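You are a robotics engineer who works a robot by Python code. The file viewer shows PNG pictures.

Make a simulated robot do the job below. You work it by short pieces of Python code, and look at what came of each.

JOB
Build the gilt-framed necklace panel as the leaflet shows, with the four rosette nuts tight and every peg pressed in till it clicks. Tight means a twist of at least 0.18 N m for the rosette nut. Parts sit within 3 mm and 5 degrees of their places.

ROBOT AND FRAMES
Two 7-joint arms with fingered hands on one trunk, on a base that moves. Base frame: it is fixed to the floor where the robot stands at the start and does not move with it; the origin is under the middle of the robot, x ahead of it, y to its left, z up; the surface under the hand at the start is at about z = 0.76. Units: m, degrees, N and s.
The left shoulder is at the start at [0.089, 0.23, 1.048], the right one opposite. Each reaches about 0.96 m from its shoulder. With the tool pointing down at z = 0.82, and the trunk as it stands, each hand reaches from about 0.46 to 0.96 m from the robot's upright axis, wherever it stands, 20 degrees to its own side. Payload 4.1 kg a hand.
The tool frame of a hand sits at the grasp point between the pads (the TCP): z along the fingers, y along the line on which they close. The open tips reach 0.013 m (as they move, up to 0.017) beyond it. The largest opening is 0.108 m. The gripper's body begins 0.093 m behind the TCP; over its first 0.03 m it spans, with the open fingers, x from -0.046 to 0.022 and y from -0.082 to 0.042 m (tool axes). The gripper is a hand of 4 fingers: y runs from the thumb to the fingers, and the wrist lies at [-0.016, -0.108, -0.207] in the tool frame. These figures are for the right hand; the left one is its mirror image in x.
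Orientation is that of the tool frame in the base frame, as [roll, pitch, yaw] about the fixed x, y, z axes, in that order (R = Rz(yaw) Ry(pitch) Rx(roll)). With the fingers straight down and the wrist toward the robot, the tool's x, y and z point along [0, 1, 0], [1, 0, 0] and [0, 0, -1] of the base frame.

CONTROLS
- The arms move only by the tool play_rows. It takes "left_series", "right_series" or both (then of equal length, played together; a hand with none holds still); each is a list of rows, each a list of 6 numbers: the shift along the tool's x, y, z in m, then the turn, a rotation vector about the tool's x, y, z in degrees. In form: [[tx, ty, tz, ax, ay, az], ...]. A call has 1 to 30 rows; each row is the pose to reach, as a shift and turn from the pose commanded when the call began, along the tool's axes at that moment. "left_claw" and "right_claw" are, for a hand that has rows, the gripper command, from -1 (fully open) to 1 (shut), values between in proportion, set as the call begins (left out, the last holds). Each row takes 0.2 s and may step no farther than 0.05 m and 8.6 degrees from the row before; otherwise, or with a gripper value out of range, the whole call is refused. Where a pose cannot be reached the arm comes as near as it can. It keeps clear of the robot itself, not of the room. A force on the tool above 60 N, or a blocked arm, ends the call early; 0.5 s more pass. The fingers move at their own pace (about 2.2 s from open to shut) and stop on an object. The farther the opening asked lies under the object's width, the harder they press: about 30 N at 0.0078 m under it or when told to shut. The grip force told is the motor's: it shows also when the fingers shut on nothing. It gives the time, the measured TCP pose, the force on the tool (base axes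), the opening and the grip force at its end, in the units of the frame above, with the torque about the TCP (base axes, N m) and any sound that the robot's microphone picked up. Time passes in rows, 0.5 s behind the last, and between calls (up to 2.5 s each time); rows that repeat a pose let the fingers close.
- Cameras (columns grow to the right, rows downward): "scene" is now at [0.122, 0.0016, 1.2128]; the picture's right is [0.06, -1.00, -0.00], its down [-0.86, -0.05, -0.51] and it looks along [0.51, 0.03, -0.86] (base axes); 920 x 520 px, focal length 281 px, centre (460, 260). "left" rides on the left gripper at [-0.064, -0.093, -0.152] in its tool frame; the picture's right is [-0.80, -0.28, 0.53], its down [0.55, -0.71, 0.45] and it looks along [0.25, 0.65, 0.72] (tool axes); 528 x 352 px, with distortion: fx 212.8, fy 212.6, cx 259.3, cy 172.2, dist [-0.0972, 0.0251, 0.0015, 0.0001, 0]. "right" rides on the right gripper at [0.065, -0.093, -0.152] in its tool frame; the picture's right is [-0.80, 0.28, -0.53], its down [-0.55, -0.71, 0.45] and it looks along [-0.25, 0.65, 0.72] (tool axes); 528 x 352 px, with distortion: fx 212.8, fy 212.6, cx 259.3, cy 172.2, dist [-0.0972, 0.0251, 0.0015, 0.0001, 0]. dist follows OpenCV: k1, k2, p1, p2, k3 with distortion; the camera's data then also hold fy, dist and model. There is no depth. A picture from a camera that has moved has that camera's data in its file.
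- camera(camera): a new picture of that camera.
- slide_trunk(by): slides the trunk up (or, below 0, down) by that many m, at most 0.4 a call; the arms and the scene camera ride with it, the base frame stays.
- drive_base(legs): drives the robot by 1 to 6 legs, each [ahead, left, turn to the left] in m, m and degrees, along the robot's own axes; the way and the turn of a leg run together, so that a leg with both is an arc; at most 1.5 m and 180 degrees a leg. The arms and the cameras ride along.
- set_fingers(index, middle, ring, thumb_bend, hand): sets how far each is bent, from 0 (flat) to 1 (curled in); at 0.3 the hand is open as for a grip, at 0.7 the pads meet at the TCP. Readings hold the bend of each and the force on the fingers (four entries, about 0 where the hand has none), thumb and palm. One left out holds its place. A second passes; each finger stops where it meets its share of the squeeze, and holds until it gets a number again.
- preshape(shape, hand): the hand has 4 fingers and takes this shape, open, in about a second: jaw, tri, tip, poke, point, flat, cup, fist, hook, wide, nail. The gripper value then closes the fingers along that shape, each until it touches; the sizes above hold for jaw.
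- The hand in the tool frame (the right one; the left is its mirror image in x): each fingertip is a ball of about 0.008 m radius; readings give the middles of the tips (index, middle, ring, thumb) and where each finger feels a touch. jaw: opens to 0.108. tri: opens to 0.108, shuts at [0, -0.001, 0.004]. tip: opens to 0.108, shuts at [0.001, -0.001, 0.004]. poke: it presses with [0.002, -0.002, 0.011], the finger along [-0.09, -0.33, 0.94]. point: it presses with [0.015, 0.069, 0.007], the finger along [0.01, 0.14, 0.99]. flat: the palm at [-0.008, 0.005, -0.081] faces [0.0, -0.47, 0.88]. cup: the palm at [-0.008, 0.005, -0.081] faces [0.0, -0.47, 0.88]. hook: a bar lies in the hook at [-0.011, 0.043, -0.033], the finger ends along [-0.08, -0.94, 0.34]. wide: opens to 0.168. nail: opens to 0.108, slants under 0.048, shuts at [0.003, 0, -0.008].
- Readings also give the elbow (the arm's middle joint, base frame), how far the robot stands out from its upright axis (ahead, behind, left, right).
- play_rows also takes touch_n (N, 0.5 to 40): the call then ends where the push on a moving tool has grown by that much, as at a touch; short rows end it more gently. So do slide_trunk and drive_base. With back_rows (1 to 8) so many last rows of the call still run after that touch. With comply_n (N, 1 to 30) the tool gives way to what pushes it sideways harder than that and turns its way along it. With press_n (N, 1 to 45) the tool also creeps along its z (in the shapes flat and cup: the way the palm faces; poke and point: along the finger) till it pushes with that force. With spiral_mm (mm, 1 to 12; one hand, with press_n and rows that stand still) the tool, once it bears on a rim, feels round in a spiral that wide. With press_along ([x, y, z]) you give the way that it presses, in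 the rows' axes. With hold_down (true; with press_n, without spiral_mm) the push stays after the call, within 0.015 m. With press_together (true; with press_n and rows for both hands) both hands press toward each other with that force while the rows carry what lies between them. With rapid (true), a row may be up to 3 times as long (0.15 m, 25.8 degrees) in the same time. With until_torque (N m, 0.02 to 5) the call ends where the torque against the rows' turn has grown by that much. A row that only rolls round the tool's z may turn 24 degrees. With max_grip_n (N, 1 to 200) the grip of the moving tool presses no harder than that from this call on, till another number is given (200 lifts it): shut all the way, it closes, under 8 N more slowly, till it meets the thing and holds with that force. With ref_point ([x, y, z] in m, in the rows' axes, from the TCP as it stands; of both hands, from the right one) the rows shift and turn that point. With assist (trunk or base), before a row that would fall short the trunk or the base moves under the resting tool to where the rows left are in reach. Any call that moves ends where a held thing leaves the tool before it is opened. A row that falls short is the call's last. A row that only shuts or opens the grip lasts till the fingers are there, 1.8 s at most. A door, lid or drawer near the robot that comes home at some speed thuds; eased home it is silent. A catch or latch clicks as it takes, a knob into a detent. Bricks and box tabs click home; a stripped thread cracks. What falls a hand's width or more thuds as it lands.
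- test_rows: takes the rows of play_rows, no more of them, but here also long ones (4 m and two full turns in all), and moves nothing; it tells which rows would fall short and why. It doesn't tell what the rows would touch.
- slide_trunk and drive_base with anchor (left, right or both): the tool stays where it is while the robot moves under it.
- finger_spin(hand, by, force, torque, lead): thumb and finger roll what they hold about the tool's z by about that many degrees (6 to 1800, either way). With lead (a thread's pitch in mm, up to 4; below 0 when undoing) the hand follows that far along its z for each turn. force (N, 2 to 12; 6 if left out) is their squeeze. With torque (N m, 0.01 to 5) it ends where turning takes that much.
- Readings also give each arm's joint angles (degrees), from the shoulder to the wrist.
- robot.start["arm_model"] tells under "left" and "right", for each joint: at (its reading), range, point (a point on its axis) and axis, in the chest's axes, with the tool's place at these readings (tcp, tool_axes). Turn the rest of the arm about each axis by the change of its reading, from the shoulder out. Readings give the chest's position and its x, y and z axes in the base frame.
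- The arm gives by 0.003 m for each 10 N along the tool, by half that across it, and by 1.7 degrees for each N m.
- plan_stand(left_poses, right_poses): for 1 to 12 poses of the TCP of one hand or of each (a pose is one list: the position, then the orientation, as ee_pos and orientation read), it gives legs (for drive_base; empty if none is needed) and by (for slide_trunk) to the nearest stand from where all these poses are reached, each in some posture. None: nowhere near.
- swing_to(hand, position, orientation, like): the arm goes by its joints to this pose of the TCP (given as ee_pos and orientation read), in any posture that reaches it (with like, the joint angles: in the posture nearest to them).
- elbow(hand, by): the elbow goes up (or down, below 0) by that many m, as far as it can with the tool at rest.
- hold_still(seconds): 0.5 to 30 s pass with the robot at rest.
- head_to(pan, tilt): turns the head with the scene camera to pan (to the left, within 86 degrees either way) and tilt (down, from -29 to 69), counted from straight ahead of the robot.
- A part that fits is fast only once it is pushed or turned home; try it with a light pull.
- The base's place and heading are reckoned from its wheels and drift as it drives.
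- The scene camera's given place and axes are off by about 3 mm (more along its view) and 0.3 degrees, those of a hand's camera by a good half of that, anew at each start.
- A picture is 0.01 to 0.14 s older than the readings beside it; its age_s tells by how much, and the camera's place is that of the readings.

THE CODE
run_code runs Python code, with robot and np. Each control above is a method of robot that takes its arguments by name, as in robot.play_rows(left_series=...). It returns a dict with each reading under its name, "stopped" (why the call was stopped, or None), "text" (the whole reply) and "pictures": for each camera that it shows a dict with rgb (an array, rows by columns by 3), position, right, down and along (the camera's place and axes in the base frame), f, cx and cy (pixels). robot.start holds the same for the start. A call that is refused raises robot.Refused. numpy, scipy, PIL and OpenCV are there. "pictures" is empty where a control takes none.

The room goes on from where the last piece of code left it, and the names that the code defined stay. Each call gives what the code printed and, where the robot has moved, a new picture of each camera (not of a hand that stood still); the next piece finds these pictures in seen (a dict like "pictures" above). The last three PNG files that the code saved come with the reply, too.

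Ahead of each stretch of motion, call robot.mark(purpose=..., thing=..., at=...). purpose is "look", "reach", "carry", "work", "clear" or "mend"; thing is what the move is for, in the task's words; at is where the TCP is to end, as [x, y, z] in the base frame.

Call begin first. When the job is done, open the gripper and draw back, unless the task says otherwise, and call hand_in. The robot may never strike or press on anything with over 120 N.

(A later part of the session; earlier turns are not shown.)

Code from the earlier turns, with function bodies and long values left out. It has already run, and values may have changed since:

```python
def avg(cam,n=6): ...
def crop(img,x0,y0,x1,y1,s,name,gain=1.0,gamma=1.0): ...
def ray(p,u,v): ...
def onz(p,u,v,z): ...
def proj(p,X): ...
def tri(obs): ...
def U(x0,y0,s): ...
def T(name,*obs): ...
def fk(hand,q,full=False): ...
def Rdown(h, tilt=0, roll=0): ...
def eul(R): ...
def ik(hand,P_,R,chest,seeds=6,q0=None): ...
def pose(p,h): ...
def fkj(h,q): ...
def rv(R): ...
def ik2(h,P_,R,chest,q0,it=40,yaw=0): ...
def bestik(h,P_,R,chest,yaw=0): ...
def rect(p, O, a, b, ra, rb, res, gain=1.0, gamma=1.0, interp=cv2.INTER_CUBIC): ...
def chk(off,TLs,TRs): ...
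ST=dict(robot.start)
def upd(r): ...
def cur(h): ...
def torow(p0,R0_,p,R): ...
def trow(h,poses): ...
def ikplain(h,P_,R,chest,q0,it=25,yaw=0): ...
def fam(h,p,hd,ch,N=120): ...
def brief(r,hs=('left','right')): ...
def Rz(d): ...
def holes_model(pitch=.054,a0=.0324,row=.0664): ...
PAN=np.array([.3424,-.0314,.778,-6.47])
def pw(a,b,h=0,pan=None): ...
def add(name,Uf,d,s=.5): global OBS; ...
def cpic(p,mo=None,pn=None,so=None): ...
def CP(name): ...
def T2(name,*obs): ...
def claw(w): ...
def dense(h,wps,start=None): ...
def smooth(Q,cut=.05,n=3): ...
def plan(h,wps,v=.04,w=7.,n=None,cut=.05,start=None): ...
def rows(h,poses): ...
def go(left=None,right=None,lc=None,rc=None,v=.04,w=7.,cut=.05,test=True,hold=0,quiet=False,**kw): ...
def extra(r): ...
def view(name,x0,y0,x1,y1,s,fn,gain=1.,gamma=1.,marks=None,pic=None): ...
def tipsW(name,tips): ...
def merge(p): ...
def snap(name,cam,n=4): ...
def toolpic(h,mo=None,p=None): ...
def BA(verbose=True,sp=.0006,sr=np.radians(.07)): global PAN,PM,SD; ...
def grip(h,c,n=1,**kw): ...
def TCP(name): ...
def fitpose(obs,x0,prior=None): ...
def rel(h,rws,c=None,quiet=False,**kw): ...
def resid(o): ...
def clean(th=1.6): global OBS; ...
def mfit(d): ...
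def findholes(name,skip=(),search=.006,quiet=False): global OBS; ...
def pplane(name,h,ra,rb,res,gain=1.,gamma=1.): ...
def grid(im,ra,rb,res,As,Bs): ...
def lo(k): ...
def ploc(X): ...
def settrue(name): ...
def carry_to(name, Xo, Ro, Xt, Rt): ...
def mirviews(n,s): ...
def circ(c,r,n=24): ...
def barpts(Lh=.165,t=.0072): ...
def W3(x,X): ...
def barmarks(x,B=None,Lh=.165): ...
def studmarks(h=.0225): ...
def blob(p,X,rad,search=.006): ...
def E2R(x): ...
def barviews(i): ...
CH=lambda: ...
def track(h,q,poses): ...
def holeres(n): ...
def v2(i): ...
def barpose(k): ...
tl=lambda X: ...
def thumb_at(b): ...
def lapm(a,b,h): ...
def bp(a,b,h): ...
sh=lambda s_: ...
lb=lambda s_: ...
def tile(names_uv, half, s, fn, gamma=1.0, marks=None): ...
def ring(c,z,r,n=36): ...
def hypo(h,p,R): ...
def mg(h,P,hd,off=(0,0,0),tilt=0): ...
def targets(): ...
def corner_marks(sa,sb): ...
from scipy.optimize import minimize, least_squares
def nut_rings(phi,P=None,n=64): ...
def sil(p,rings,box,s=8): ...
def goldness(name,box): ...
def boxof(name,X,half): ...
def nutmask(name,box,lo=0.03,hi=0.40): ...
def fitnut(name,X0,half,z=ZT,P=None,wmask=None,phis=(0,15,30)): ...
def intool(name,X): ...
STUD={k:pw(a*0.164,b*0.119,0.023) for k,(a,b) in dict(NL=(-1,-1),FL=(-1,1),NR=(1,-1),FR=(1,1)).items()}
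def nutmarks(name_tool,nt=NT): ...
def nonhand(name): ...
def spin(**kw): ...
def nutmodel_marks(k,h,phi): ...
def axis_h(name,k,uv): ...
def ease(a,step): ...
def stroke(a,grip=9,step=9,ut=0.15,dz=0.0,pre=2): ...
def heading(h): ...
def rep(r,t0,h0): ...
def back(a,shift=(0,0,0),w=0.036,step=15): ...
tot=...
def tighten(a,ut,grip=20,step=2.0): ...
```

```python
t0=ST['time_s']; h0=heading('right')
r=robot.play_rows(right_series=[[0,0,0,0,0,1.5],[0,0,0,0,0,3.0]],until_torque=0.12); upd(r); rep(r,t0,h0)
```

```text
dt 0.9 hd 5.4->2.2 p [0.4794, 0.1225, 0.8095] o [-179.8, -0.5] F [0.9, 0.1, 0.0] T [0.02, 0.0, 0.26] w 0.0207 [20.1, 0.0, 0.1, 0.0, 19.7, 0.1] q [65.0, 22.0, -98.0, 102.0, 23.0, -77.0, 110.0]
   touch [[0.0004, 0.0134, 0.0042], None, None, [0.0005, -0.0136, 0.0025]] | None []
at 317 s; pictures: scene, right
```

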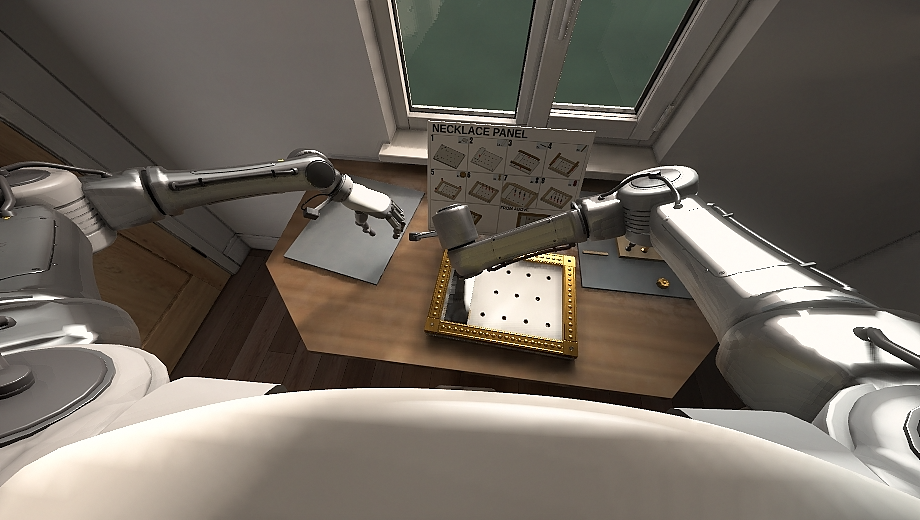

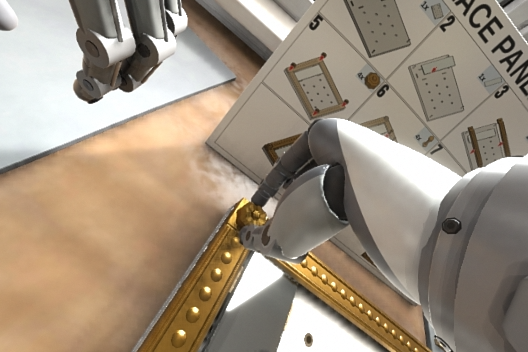

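```python
TORQ={'FL':0.26}
N2=np.array([0.3969,-0.4523,0.7812]); R=Rdown(99.5); P=N2-R@np.array([-0.0006,-0.001,0])
p0,R0=cur('right')
robot.mark(purpose="clear", thing="first rosette nut", at=np.round(p0+[0,0,0.03],4).tolist())
r=rel('right',[[0]*6,[0,0,-0.012,0,0,0],[0,0,-0.03,0,0,0]],c=claw(0.044),quiet=True)
robot.mark(purpose="reach", thing="second rosette nut", at=np.round(P,4).tolist())
r=go(right=[((0.45,0.03,0.87),12),((0.40,-0.36,0.86),88),(P+[0,0,0.035],R),(P+[0,0,0.0005],R)],v=0.042,w=8,cut=0.025)
snap('R52','right',n=2); snap('S52','scene',n=2); snap('L52','left',n=2)
X,ph,f=fitnut('R52',N2,19); print(X,ph,f,TCP('R52')[0],intool('R52',X))
```

```text
t=323.5 stopped=None
 right: p=[0.3966, -0.4509, 0.7809] o=[179.8, 0.0, -170.6] F=[-0.6, -0.2, -0.6] T=[0.04, -0.02, -0.02] w=0.0444 g=0.1 q=[60.2, 72.5, -123.1, 63.8, -8.0, 59.6, 33.0]
  >> right joints allow a turn about the tool's z of: [240.0, -350.0]
[ 0.3977 -0.4515  0.768 ] 31.759462258821422 9.136981964111328 [ 0.3961 -0.4509  0.782 ] [-0.0015 -0.0009  0.014 ]
at 324 s; pictures: scene, right
```

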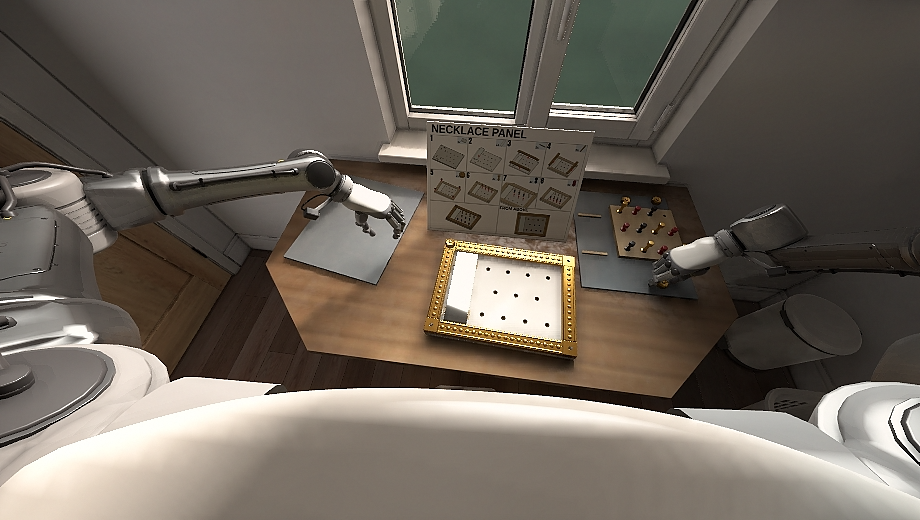

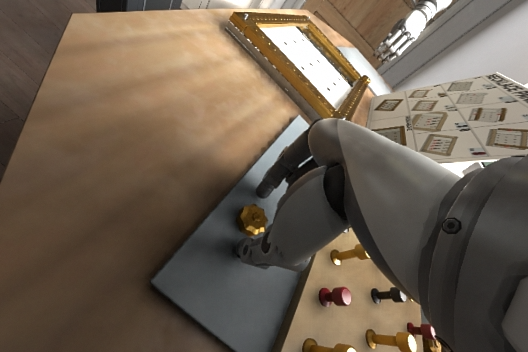

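```python
r=rel('right',[[-0.0005,0,0,0,0,0]]*2,c=1.0,max_grip_n=8); print(r['right_touch'])
snap('R53','right',n=2)
X,ph,f=fitnut('R53',N2,19,wmask=nonhand('R53')); print(X,ph,f,intool('R53',X))
p0,R0=cur('right')
for hs,he in ((125,-5),(110,-15),(135,-15),(100,-20)):
    ps=[(p0+[0,0,0.06],R0),(np.array([0.32,-0.15,0.87]),Rdown((99.5+hs)/2)),(STUD['NL']+[0,0,0.04],Rdown(hs)),(STUD['NL']+[0,0,0.008],Rdown(hs))]
    ps+=[(STUD['NL']+[0,0,0.007],Rdown(h)) for h in list(np.linspace(hs,he,8))[1:]+list(np.linspace(he,hs,8))[1:]]
    t=robot.test_rows(right_series=rows('right',ps)); print(hs,he,t['text'][:330])
```

```text
t=325.4 stopped=None
 right: p=[0.3966, -0.4508, 0.7808] o=[179.8, 0.0, -170.6] F=[-1.2, 0.5, 0.2] T=[0.0, 0.01, 0.02] w=0.0224 g=8.4 q=[60.2, 72.5, -123.1, 63.8, -8.0, 59.6, 33.0]
  >> right joints allow a turn about the tool's z of: [240.0, -230.0]
  tips [[0.0001, 0.0183, 0.0034], [-0.0084, -0.0037, -0.0578], [-0.027, -0.0064, -0.0659], [-0.0008, -0.0205, 0.0031]] [6.7, 0.0, 0.0, 0.0, 6.7, 0.0]
[[-0.0002, 0.013, 0.0037], None, None, [-0.0008, -0.0134, 0.0037]]
[ 0.3968 -0.4493  0.768 ] 31.745205373200335 7.974487781524658 [-0.0009  0.0014  0.0139]
125 -5 every row is in reach
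right fingertips at the last pose, as now bent (base frame): [[0.232, 0.165, 0.806], [0.252, 0.152, 0.868], [0.269, 0.16, 0.876], [0.255, 0.135, 0.807]]
110 -15 every row is in reach
right fingertips at the last pose, as now bent (base frame): [[0.236, 0.167, 0.806], [0.252, 0.15, 0.868], [0.27, 0.153, 0.876], [0.25, 0.132, 0.807]]
135 -15 every row is in reach
right fingertips at the last pose, as now bent (base frame): [[0.23, 0.163, 0.806], [0.252, 0.154, 0.868], [0.266, 0.165, 0.876], [0.258, 0.137, 0.807]]
100 -20 every row is in reach
right fingertips at the last pose, as now bent (base frame): [[0.24, 0.168, 0.806], [0.252, 0.148, 0.868], [0.27, 0.148, 0.876], [0.247, 0.131, 0.807]]
at 325 s; pictures: scene, right
```

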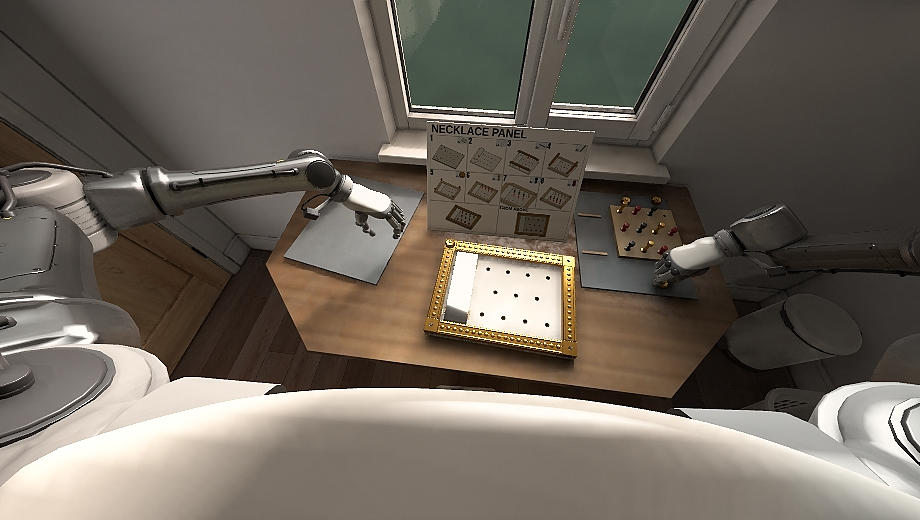

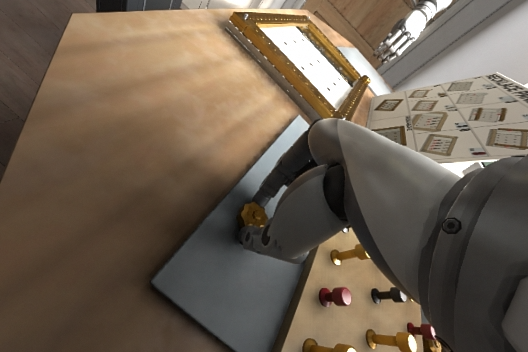

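```python
NT=np.array([-0.0006,0.0,0.0139])
R=Rdown(125); P=STUD['NL']-R@NT
robot.mark(purpose="carry", thing="second rosette nut to the near-left stud", at=np.round(P,4).tolist())
p0,R0=cur('right')
r=go(right=[(p0+[0,0,0.02],R0),(p0+[-0.01,0.03,0.075],102),((0.30,-0.08,0.865),116),(P+[0.003,-0.012,0.03],R),(P+[0,0,0.010],R)],v=0.042,cut=0.02)
print(ST['right_touch'])
snap('R54','right'); snap('L54','left',n=2); snap('S54','scene',n=2)
for n in ('R54','L54','S54'): findholes(n,quiet=True)
BA(False)
for n in ('R54','L54','S54'): holeres(n)
pT,RT=TCP('R54'); print(pT, pT+RT@NT, STUD['NL'])
mk=nutmarks('R54',NT)+corner_marks(-1,-1)
tile([('R54',(243,222)),('L54',np.ravel(proj(CP('L54'),STUD['NL'])))],34,10,'b.png',0.8,marks=mk)
```

```text
t=330.3 stopped=None
 right: p=[0.2435, 0.1498, 0.8269] o=[180.0, 0.1, -145.2] F=[-0.4, 0.5, -0.8] T=[0.0, -0.01, 0.0] w=0.0224 g=8.5 q=[90.6, 19.2, -127.0, 104.6, -29.8, 8.2, 91.1]
  >> right joints allow a turn about the tool's z of: [150.0, -150.0]
[[0.0003, 0.0123, 0.0044], None, None, [-0.0013, -0.0133, 0.0027]]
R54 0 
L54 11 [ 0. -0.]
S54 10 [-0.  0.]
[0.2421 0.1498 0.8275] [0.2426 0.1501 0.8136] [0.2438 0.1507 0.8036]
at 330 s; pictures: scene, right, b.png
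```

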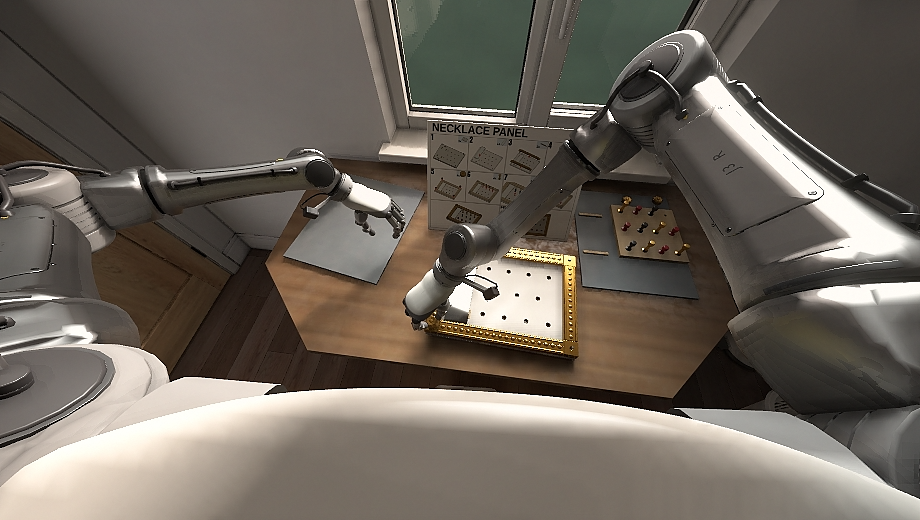

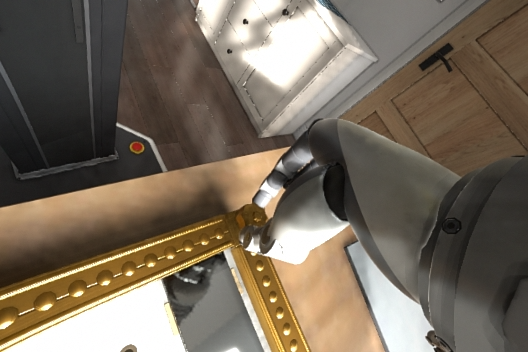

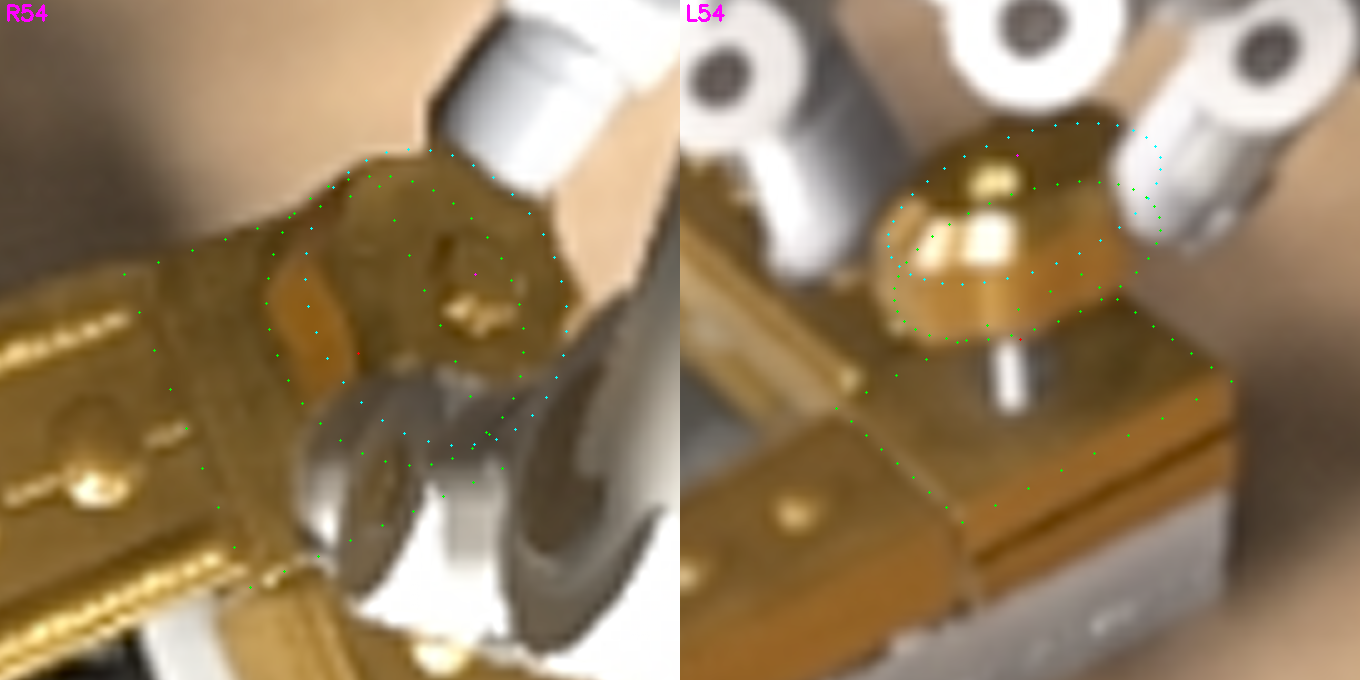

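```python
view('R54',205,200,265,260,16,'a.png',gamma=0.7)
view('L54',395,10,475,80,12,'b.png',gamma=0.8,marks=None)
print(proj(CP('L54'),STUD['NL']))
```

```text
[404.2619  41.3892]
at 330 s; pictures: a.png, b.png
```

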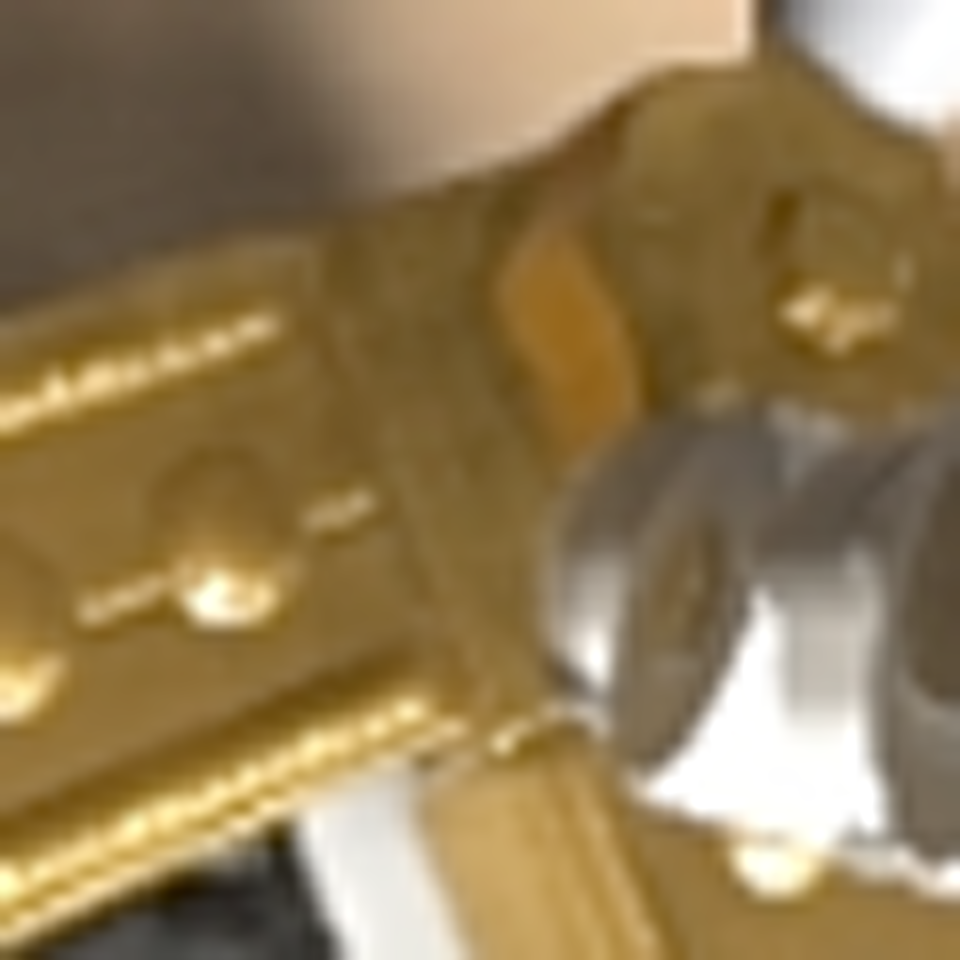

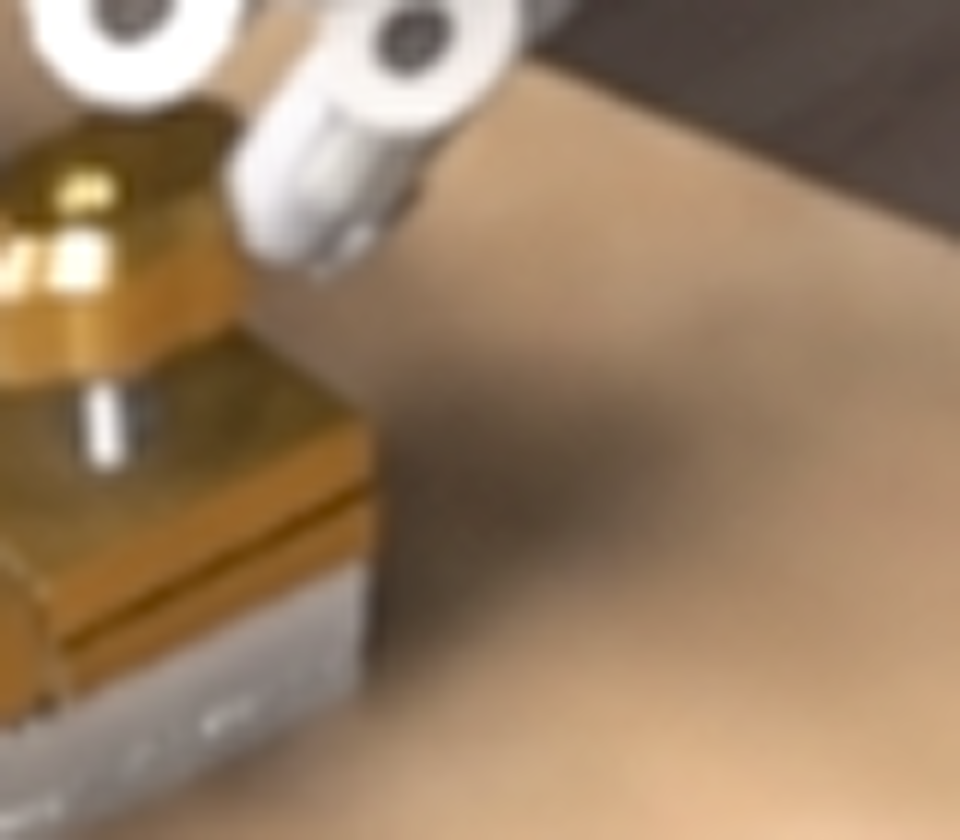

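```python
def camshift(name,obs,sp=0.0009,spx=0.6):
    p=dict(CP(name)); c0=np.array(p['position'])
    def f(x):
        p['position']=c0+x/1000
        return np.r_[np.concatenate([(np.ravel(proj(p,X))-np.array(uv))/spx for X,uv in obs]),x/1000/sp]
    s=least_squares(f,np.zeros(3)); return s.x/1000,np.round(s.fun,1)
u=U(205,200,16)
print(u(325,240),u(485,745))
d,res=camshift('R54',[(pw(-0.1482,-0.1355,0.0148),u(325,240)),(pw(-0.1482,-0.1035,0.0148),u(485,745))]); print(d,res)
pT,RT=TCP('R54'); print(pT+d+RT@NT-STUD['NL'], ST['right_ee_pos']+RT@NT-STUD['NL'])
```

```text
(224.84375, 214.53125) (234.84375, 246.09375)
[-0.0007 -0.0014 -0.0006] [-2.9  0.3  1.6 -0.2 -0.8 -1.6 -0.7]
[-0.0019 -0.002   0.0093] [ 0.0002 -0.0005  0.0094]
at 330 s; pictures: none, as the robot has not moved
```

```python
def lower(dxy,z0,z1,step=0.0012,tn=2,R=None):
    p0,R0=cur('right'); R=R0 if R is None else R
    d=np.array([dxy[0],dxy[1],0])
    zs=[z0*0.55,z0]+list(np.arange(z0+step,z1+1e-6,step))
    ps=[(p0+d+[0,0,-z],R) for z in zs]
    r=rel('right',rows('right',ps),touch_n=tn,quiet=True); rep(r,r['time_s'],heading('right')); print('   sank',round(p0[2]-r['right_ee_pos'][2],4)); return r
r=lower((0.0005,0.0010),0.007,0.0165)
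snap('R55','right',n=2); snap('L55','left',n=2)
tile([('R55',(243,222)),('L55',np.ravel(proj(CP('L54'),STUD['NL'])))],34,10,'b.png',0.8)
```

```text
dt 0.0 hd 124.8->124.8 p [0.2429, 0.1508, 0.8128] o [180.0, 0.0] F [-0.4, 0.6, 0.8] T [0.01, -0.03, 0.01] w 0.0233 [7.0, 0.0, 0.0, 0.1, 6.6, 0.0] q [89.0, 18.0, -127.0, 103.0, -30.0, 8.0, 90.0]
   touch [[-0.0001, 0.0117, 0.0041], None, None, [-0.001, -0.0138, 0.0032]] | stopped in row 9 (right hand): the force on the tool changed by as much as was asked; the commanded pose now lies on the row's line, as far along as the tool got []
   sank 0.0141
at 333 s; pictures: scene, right, b.png
```

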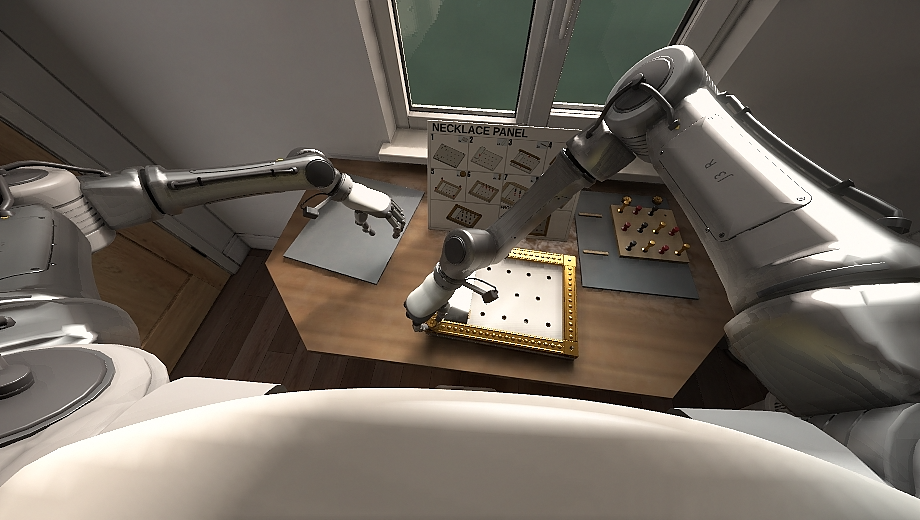

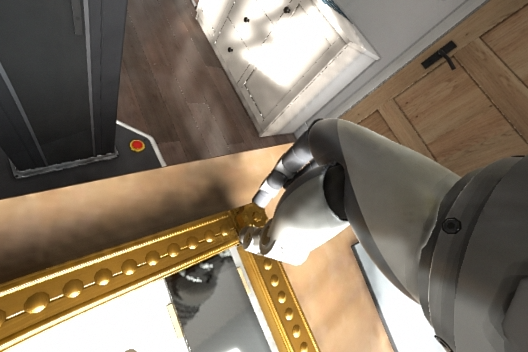

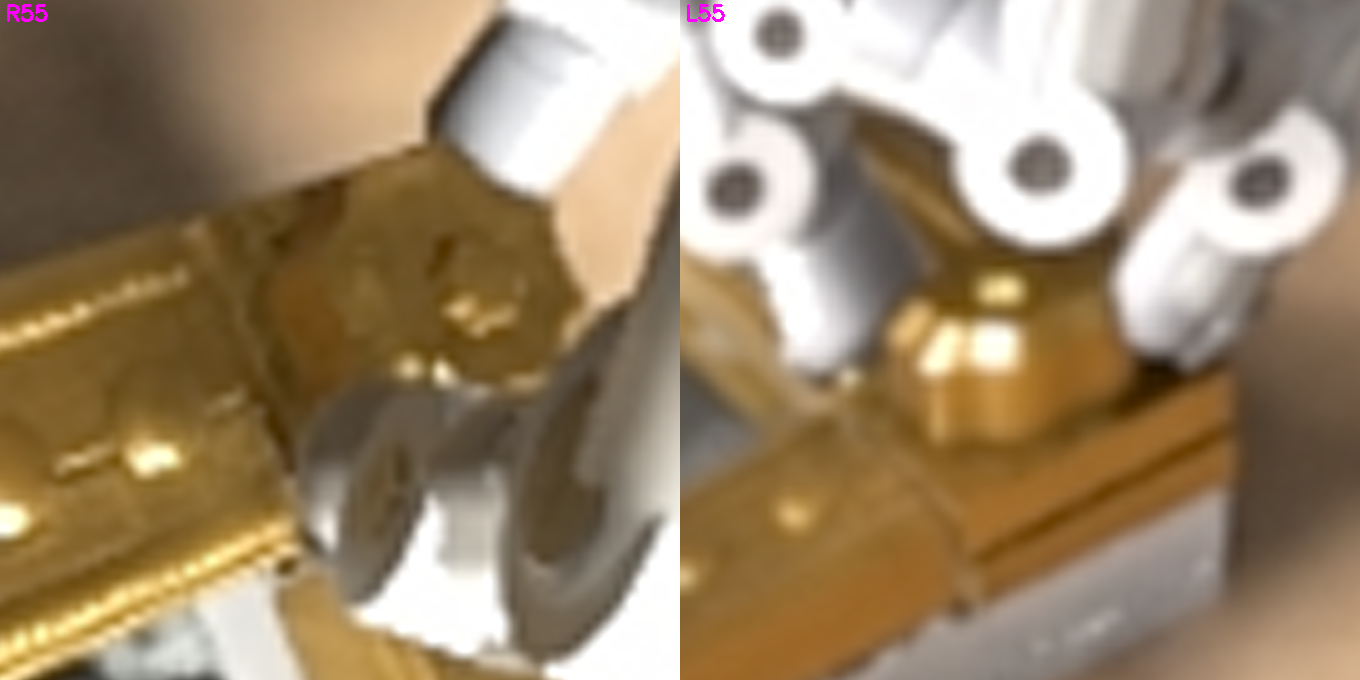

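```python
def stroke(a,grip=9,step=9,ut=0.15,dz=0.0,pre=1,sh=(0,0)):
    th=ease(a,step)
    rw=[[0]*6]*pre+[[sh[0]*min(1,3*x/a),sh[1]*min(1,3*x/a),dz*x/a,0,0,float(x)] for x in th]
    t0=ST['time_s']; h0=heading('right')
    r=robot.play_rows(right_series=rw,right_claw=1.0,max_grip_n=grip,until_torque=ut); upd(r)
    rep(r,t0,h0); return r
robot.mark(purpose="work", thing="screw the second rosette nut tight", at=[0.2438,0.1507,0.8098])
r=stroke(135,dz=0.0009,pre=0,sh=(-0.0002,-0.0006)); tot=135
if not r['stopped']:
    r=back(135)
    snap('L56','left',n=2)
    r=stroke(135,dz=0.0003,pre=2); tot+=135
snap('L57','left',n=2)
tile([(n,np.ravel(proj(CP('L54'),STUD['NL']))) for n in ('L55','L56','L57')],28,10,'b.png',0.8)
```

```text
dt 3.7 hd 124.8->-9.8 p [0.2442, 0.1503, 0.8123] o [179.7, 0.5] F [1.7, 0.1, 1.0] T [0.01, -0.02, 0.03] w 0.0221 [9.0, 0.0, 0.1, 0.0, 7.1, 0.0] q [62.0, 5.0, -110.0, 122.0, 27.0, -114.0, 146.0]
   touch [[-0.0002, 0.0128, 0.0039], None, None, [-0.0003, -0.0127, 0.0029]] | None []
dt 3.6 hd -9.8->125.1 p [0.2441, 0.1504, 0.8123] o [-179.8, 0.1] F [0.2, 1.1, 0.5] T [-0.02, 0.03, 0.02] w 0.0358 [0.0, 0.0, 0.1, 0.0, 0.1, 0.1] q [90.0, 18.0, -130.0, 105.0, -17.0, 5.0, 78.0]
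   touch None | None []
dt 4.9 hd 125.1->-9.8 p [0.2439, 0.1503, 0.811] o [-179.9, 0.0] F [2.8, -0.7, 1.6] T [0.02, 0.01, 0.03] w 0.0199 [10.0, 0.0, 0.1, 0.1, 7.4, 0.0] q [61.0, 6.0, -110.0, 122.0, 26.0, -114.0, 144.0]
   touch [[0.0006, 0.0127, 0.0049], None, None, [0.0002, -0.0133, 0.0029]] | None []
at 345 s; pictures: scene, right, b.png
```

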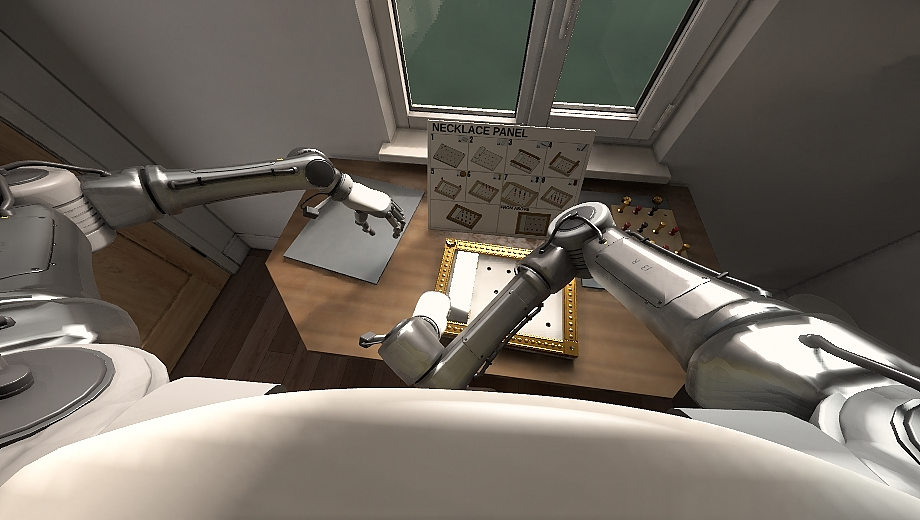

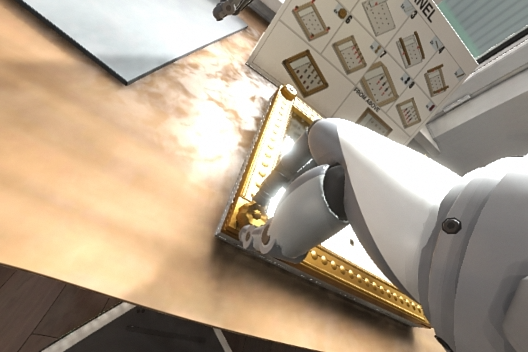

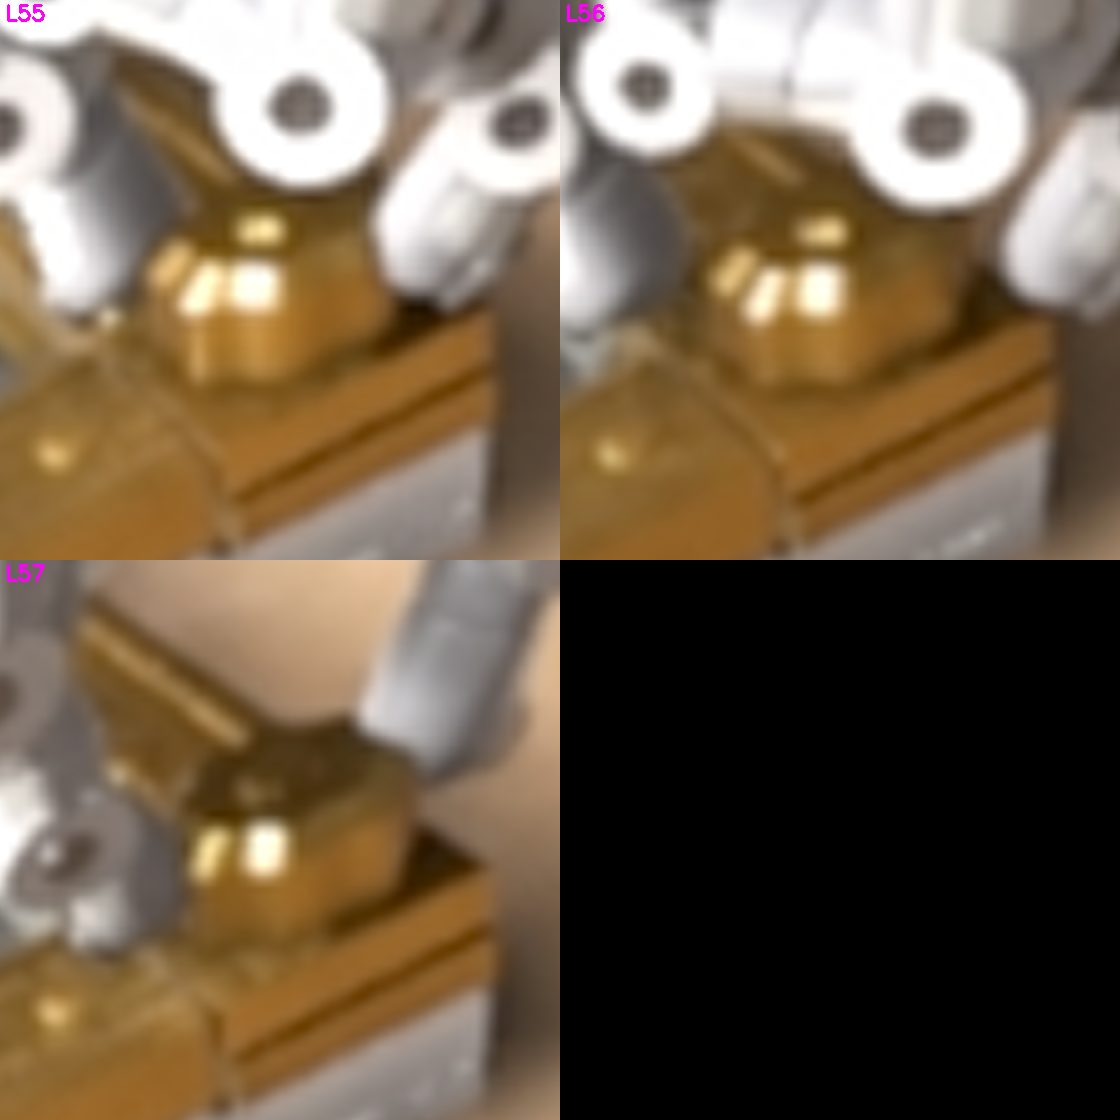

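```python
def rundown(tot,a=135,first=None,nmax=10,dz=0.00025,ndz=7,shift=(0,0,0)):
    for i in range(nmax):
        r=back(first if (i==0 and first) else a, shift=shift if i==0 else (0,0,0))
        if r['stopped']: break
        h0=heading('right'); r=stroke(a,dz=dz if i<ndz else 0,pre=2); tot+=(h0-heading('right')+45)%360-45
        F=np.array(r['right_contact_force'])
        if r['stopped'] or abs(r['right_wrist_torque'][2])>0.09 or np.linalg.norm(F)>7 or r['right_width']<0.016: break
    print('total',tot); return tot,r
tot,r=rundown(tot,first=145,nmax=4,shift=(0,0.0003,0))
snap('L58','left',n=2)
tile([(n,np.ravel(proj(CP('L54'),STUD['NL']))) for n in ('L57','L58')],28,10,'b.png',0.8)
```

```text
dt 4.1 hd -9.8->134.8 p [0.2439, 0.1502, 0.8111] o [-179.8, -0.1] F [0.1, 0.1, 0.3] T [0.01, -0.02, 0.0] w 0.035 [0.0, 0.0, 0.1, 0.0, 0.0, 0.0] q [90.0, 16.0, -129.0, 100.0, -20.0, 15.0, 74.0]
   touch None | None []
dt 4.5 hd 134.8->0.2 p [0.2441, 0.1503, 0.8106] o [-180.0, 0.1] F [2.3, 0.2, -0.2] T [0.01, -0.05, 0.01] w 0.0198 [9.8, 0.0, 0.0, 0.0, 7.8, 0.1] q [61.0, 8.0, -112.0, 123.0, 19.0, -108.0, 136.0]
   touch [[0.0, 0.0137, 0.0053], None, None, [-0.001, -0.0137, 0.0032]] | None []
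dt 4.0 hd 0.2->135.1 p [0.2446, 0.1508, 0.8112] o [-179.8, 0.3] F [0.0, -0.5, 0.9] T [0.02, 0.02, 0.0] w 0.0376 [0.0, 0.0, 0.0, 0.0, 0.1, 0.0] q [90.0, 16.0, -129.0, 101.0, -19.0, 14.0, 72.0]
   touch None | None []
dt 4.7 hd 135.1->0.1 p [0.2438, 0.1496, 0.8104] o [179.7, 0.1] F [0.3, -1.2, 0.7] T [0.0, 0.03, 0.02] w 0.022 [7.6, 0.0, 0.1, 0.1, 7.9, 0.0] q [62.0, 8.0, -113.0, 123.0, 19.0, -108.0, 136.0]
   touch [[0.0007, 0.0133, 0.0036], None, None, [-0.0013, -0.0135, 0.0024]] | None []
dt 3.6 hd 0.1->135.2 p [0.2438, 0.1498, 0.8105] o [-179.7, 0.2] F [0.1, -0.6, 0.1] T [-0.01, -0.01, -0.03] w 0.0359 [0.0, 0.1, 0.1, 0.1, 0.0, 0.0] q [90.0, 16.0, -129.0, 100.0, -20.0, 14.0, 74.0]
   touch None | None []
dt 4.9 hd 135.2->0.2 p [0.2439, 0.1496, 0.8099] o [179.9, 0.1] F [-1.0, -2.7, 1.1] T [-0.01, 0.0, 0.01] w 0.0217 [8.1, 0.0, 0.1, 0.0, 8.5, 0.1] q [62.0, 8.0, -113.0, 123.0, 20.0, -108.0, 137.0]
   touch [[0.0003, 0.0134, 0.0046], None, None, [-0.0005, -0.0127, 0.003]] | None []
dt 3.6 hd 0.2->135.3 p [0.2448, 0.1492, 0.8116] o [-179.9, 0.3] F [-0.2, -0.6, 0.0] T [0.0, 0.0, -0.03] w 0.0353 [0.0, 0.0, 0.0, 0.1, 0.0, 0.1] q [90.0, 16.0, -129.0, 101.0, -19.0, 14.0, 72.0]
   touch None | None []
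dt 4.8 hd 135.3->0.3 p [0.2441, 0.1493, 0.8104] o [179.8, -0.2] F [1.7, -1.1, 1.3] T [0.0, -0.05, 0.03] w 0.022 [11.5, 0.1, 0.1, 0.0, 7.8, 0.0] q [62.0, 8.0, -113.0, 123.0, 20.0, -107.0, 137.0]
   touch [[0.0016, 0.0141, 0.0063], None, None, [0.0006, -0.0139, 0.0015]] | None []
total 809.5977310649724
at 379 s; pictures: scene, right, b.png
```

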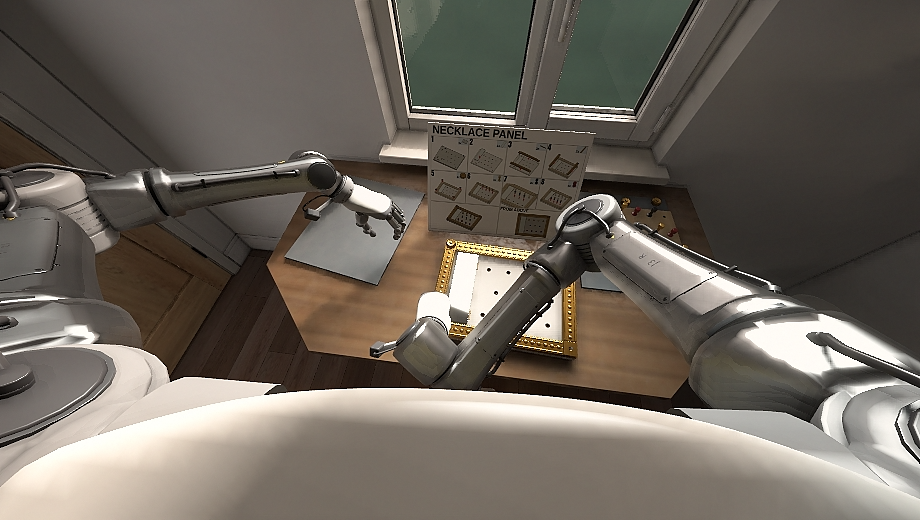

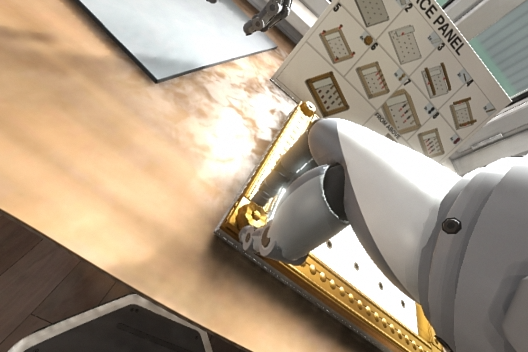

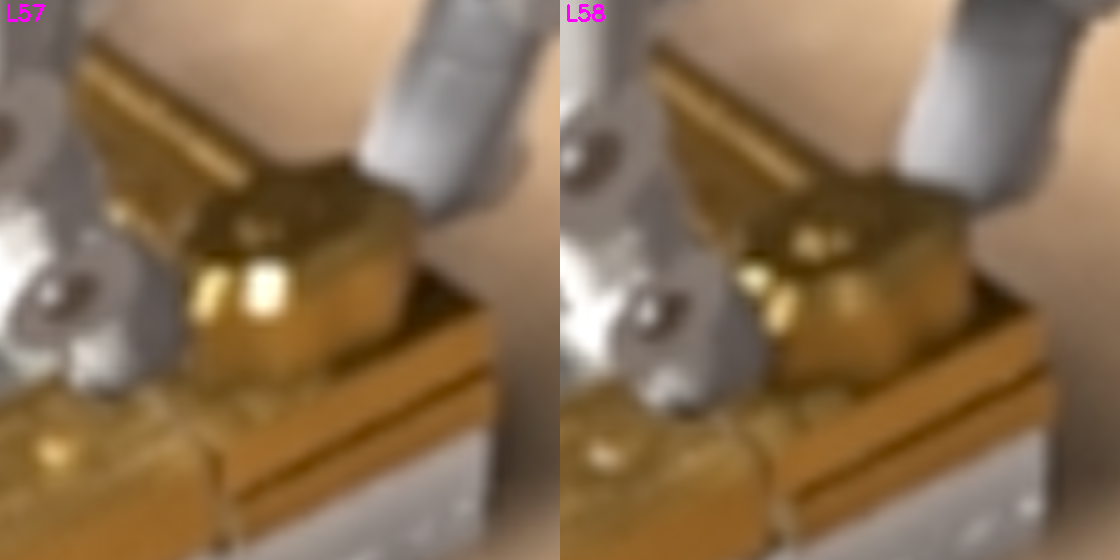

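```python
tot,r=rundown(tot,nmax=6,ndz=3,shift=(0.0005,0,0))
snap('L59','left',n=2)
tile([(n,np.ravel(proj(CP('L54'),STUD['NL']))) for n in ('L58','L59')],28,10,'b.png',0.8)
```

```text
dt 3.4 hd 0.3->135.4 p [0.2439, 0.1518, 0.8119] o [180.0, 0.0] F [-0.1, 0.4, -0.1] T [0.03, -0.03, 0.0] w 0.0383 [0.1, 0.0, 0.0, 0.0, 0.0, 0.0] q [90.0, 16.0, -129.0, 100.0, -20.0, 15.0, 74.0]
   touch None | None []
dt 4.8 hd 135.4->0.1 p [0.2444, 0.1513, 0.8119] o [-179.9, 0.3] F [2.4, 0.5, 0.9] T [-0.01, -0.04, 0.04] w 0.0209 [11.5, 0.0, 0.1, 0.0, 7.7, 0.1] q [63.0, 8.0, -113.0, 123.0, 21.0, -108.0, 138.0]
   touch [[0.001, 0.0132, 0.0055], None, None, [-0.0004, -0.0132, 0.003]] | None []
dt 3.5 hd 0.1->135.3 p [0.2435, 0.1514, 0.8097] o [-179.8, -0.1] F [0.2, -0.1, 0.5] T [0.0, 0.0, 0.0] w 0.0379 [0.0, 0.0, 0.1, 0.1, 0.0, 0.0] q [90.0, 16.0, -129.0, 100.0, -20.0, 15.0, 74.0]
   touch None | None []
dt 5.5 hd 135.3->0.3 p [0.2436, 0.1502, 0.8104] o [179.9, 0.1] F [2.5, 0.4, -0.6] T [0.02, 0.0, 0.02] w 0.0232 [8.9, 0.0, 0.0, 0.0, 6.3, 0.1] q [62.0, 8.0, -113.0, 123.0, 20.0, -108.0, 137.0]
   touch [[-0.0001, 0.0129, 0.0038], None, None, [0.0003, -0.0128, 0.0038]] | None []
dt 3.5 hd 0.3->134.9 p [0.2449, 0.1515, 0.8081] o [180.0, 0.0] F [0.1, -0.3, 0.0] T [0.01, 0.01, 0.0] w 0.0374 [0.0, 0.0, 0.0, 0.0, 0.0, 0.0] q [90.0, 16.0, -129.0, 100.0, -19.0, 14.0, 73.0]
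   touch None | None []
dt 4.8 hd 134.9->-0.1 p [0.2451, 0.1498, 0.8093] o [179.8, 0.0] F [1.9, -2.0, 0.6] T [0.01, -0.06, 0.02] w 0.0221 [8.4, 0.0, 0.0, 0.0, 7.5, 0.0] q [62.0, 8.0, -113.0, 123.0, 20.0, -108.0, 137.0]
   touch [[-0.0004, 0.0126, 0.0038], None, None, [-0.0004, -0.014, 0.0037]] | None []
dt 3.9 hd -0.1->135.0 p [0.2435, 0.1502, 0.8104] o [-180.0, -0.1] F [-0.5, -0.7, 0.5] T [0.0, 0.01, -0.02] w 0.0347 [0.0, 0.0, 0.0, 0.0, 0.1, 0.0] q [90.0, 16.0, -129.0, 101.0, -20.0, 15.0, 74.0]
   touch None | None []
dt 3.7 hd 135.0->59.4 p [0.2402, 0.1525, 0.8105] o [-179.9, -0.3] F [-5.9, 6.4, 0.5] T [0.01, 0.01, -0.08] w 0.0198 [10.6, 0.2, 0.1, 0.0, 9.5, 0.0] q [79.0, 19.0, -127.0, 125.0, -1.0, -58.0, 106.0]
   touch [[-0.0016, 0.0135, 0.0054], None, None, [-0.003, -0.0137, 0.0027]] | stopped in row 13 (right hand): the torque grew by the amount asked; the commanded pose is now the measured one []
total 1290.4979055990495
at 412 s; pictures: scene, right, b.png
```

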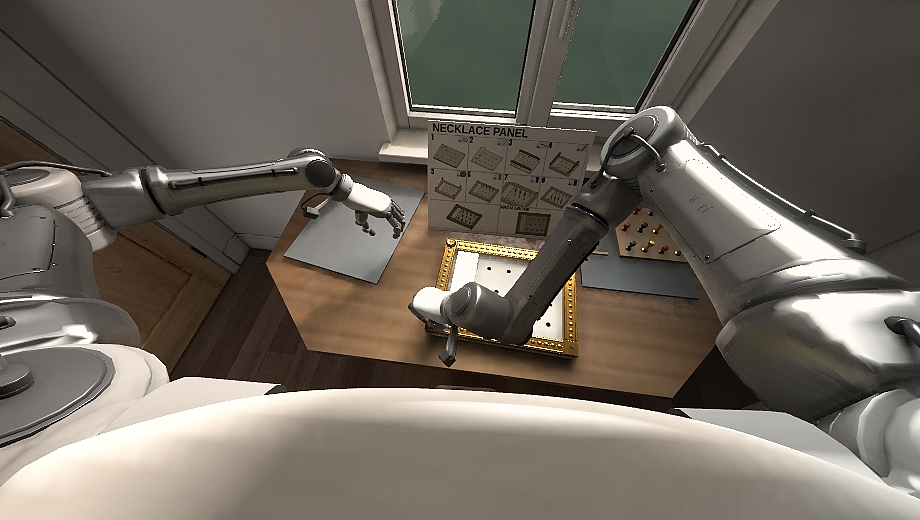

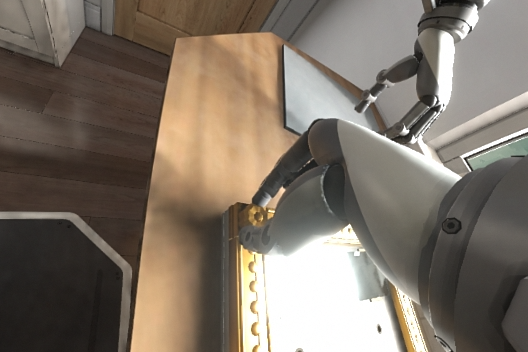

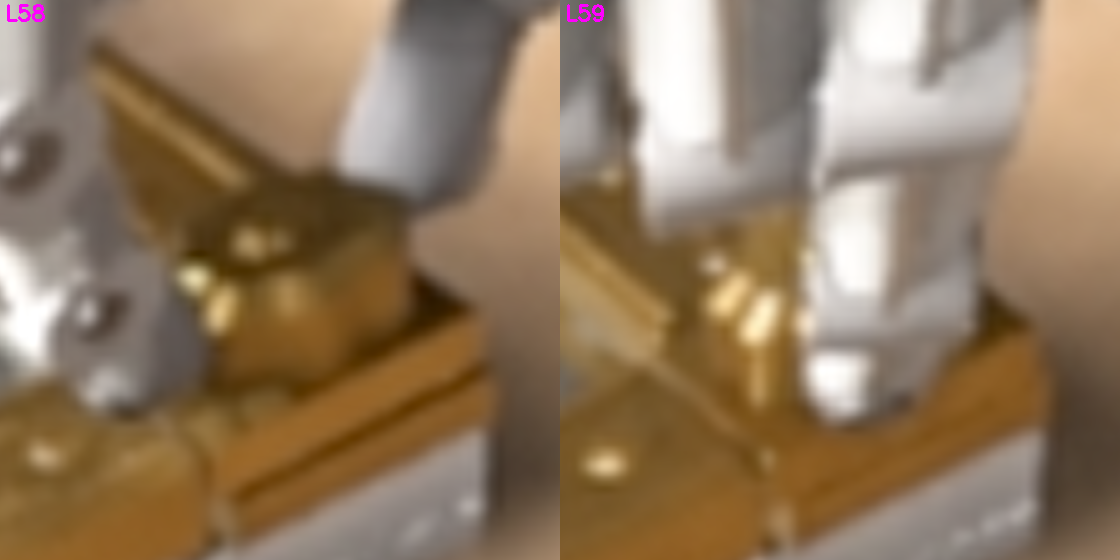

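```python
print(ST['right_fingertips'])
snap('R59','right',n=2); snap('S59','scene',n=2)
for n in ('R59','L59','S59'): findholes(n,quiet=True)
BA(False); print(PAN)
for n in ('R59','L59','S59'): holeres(n)
print(TCP('R59')[0],intool('R59',STUD['NL']))
tile([('R59',(250,218))]*2,26,12,'a.png',1.0)
tile([('R59',(250,218))]*2,26,12,'b.png',1.0,marks=corner_marks(-1,-1)+nutmodel_marks('NL',0.0148,0))
```

```text
[[0.0005, 0.018, 0.0043], [-0.0093, -0.0025, -0.0624], [-0.0271, -0.004, -0.0704], [-0.0013, -0.0205, 0.0027]]
[ 0.3427 -0.0262  0.7807 -6.7463]
R59 1 [ 0.06 -0.01]
L59 11 [ 0. -0.]
S59 3 [-0.    0.01]
[0.2409 0.1521 0.811 ] [-0.0033  0.0003  0.0073]
at 412 s; pictures: a.png, b.png
```

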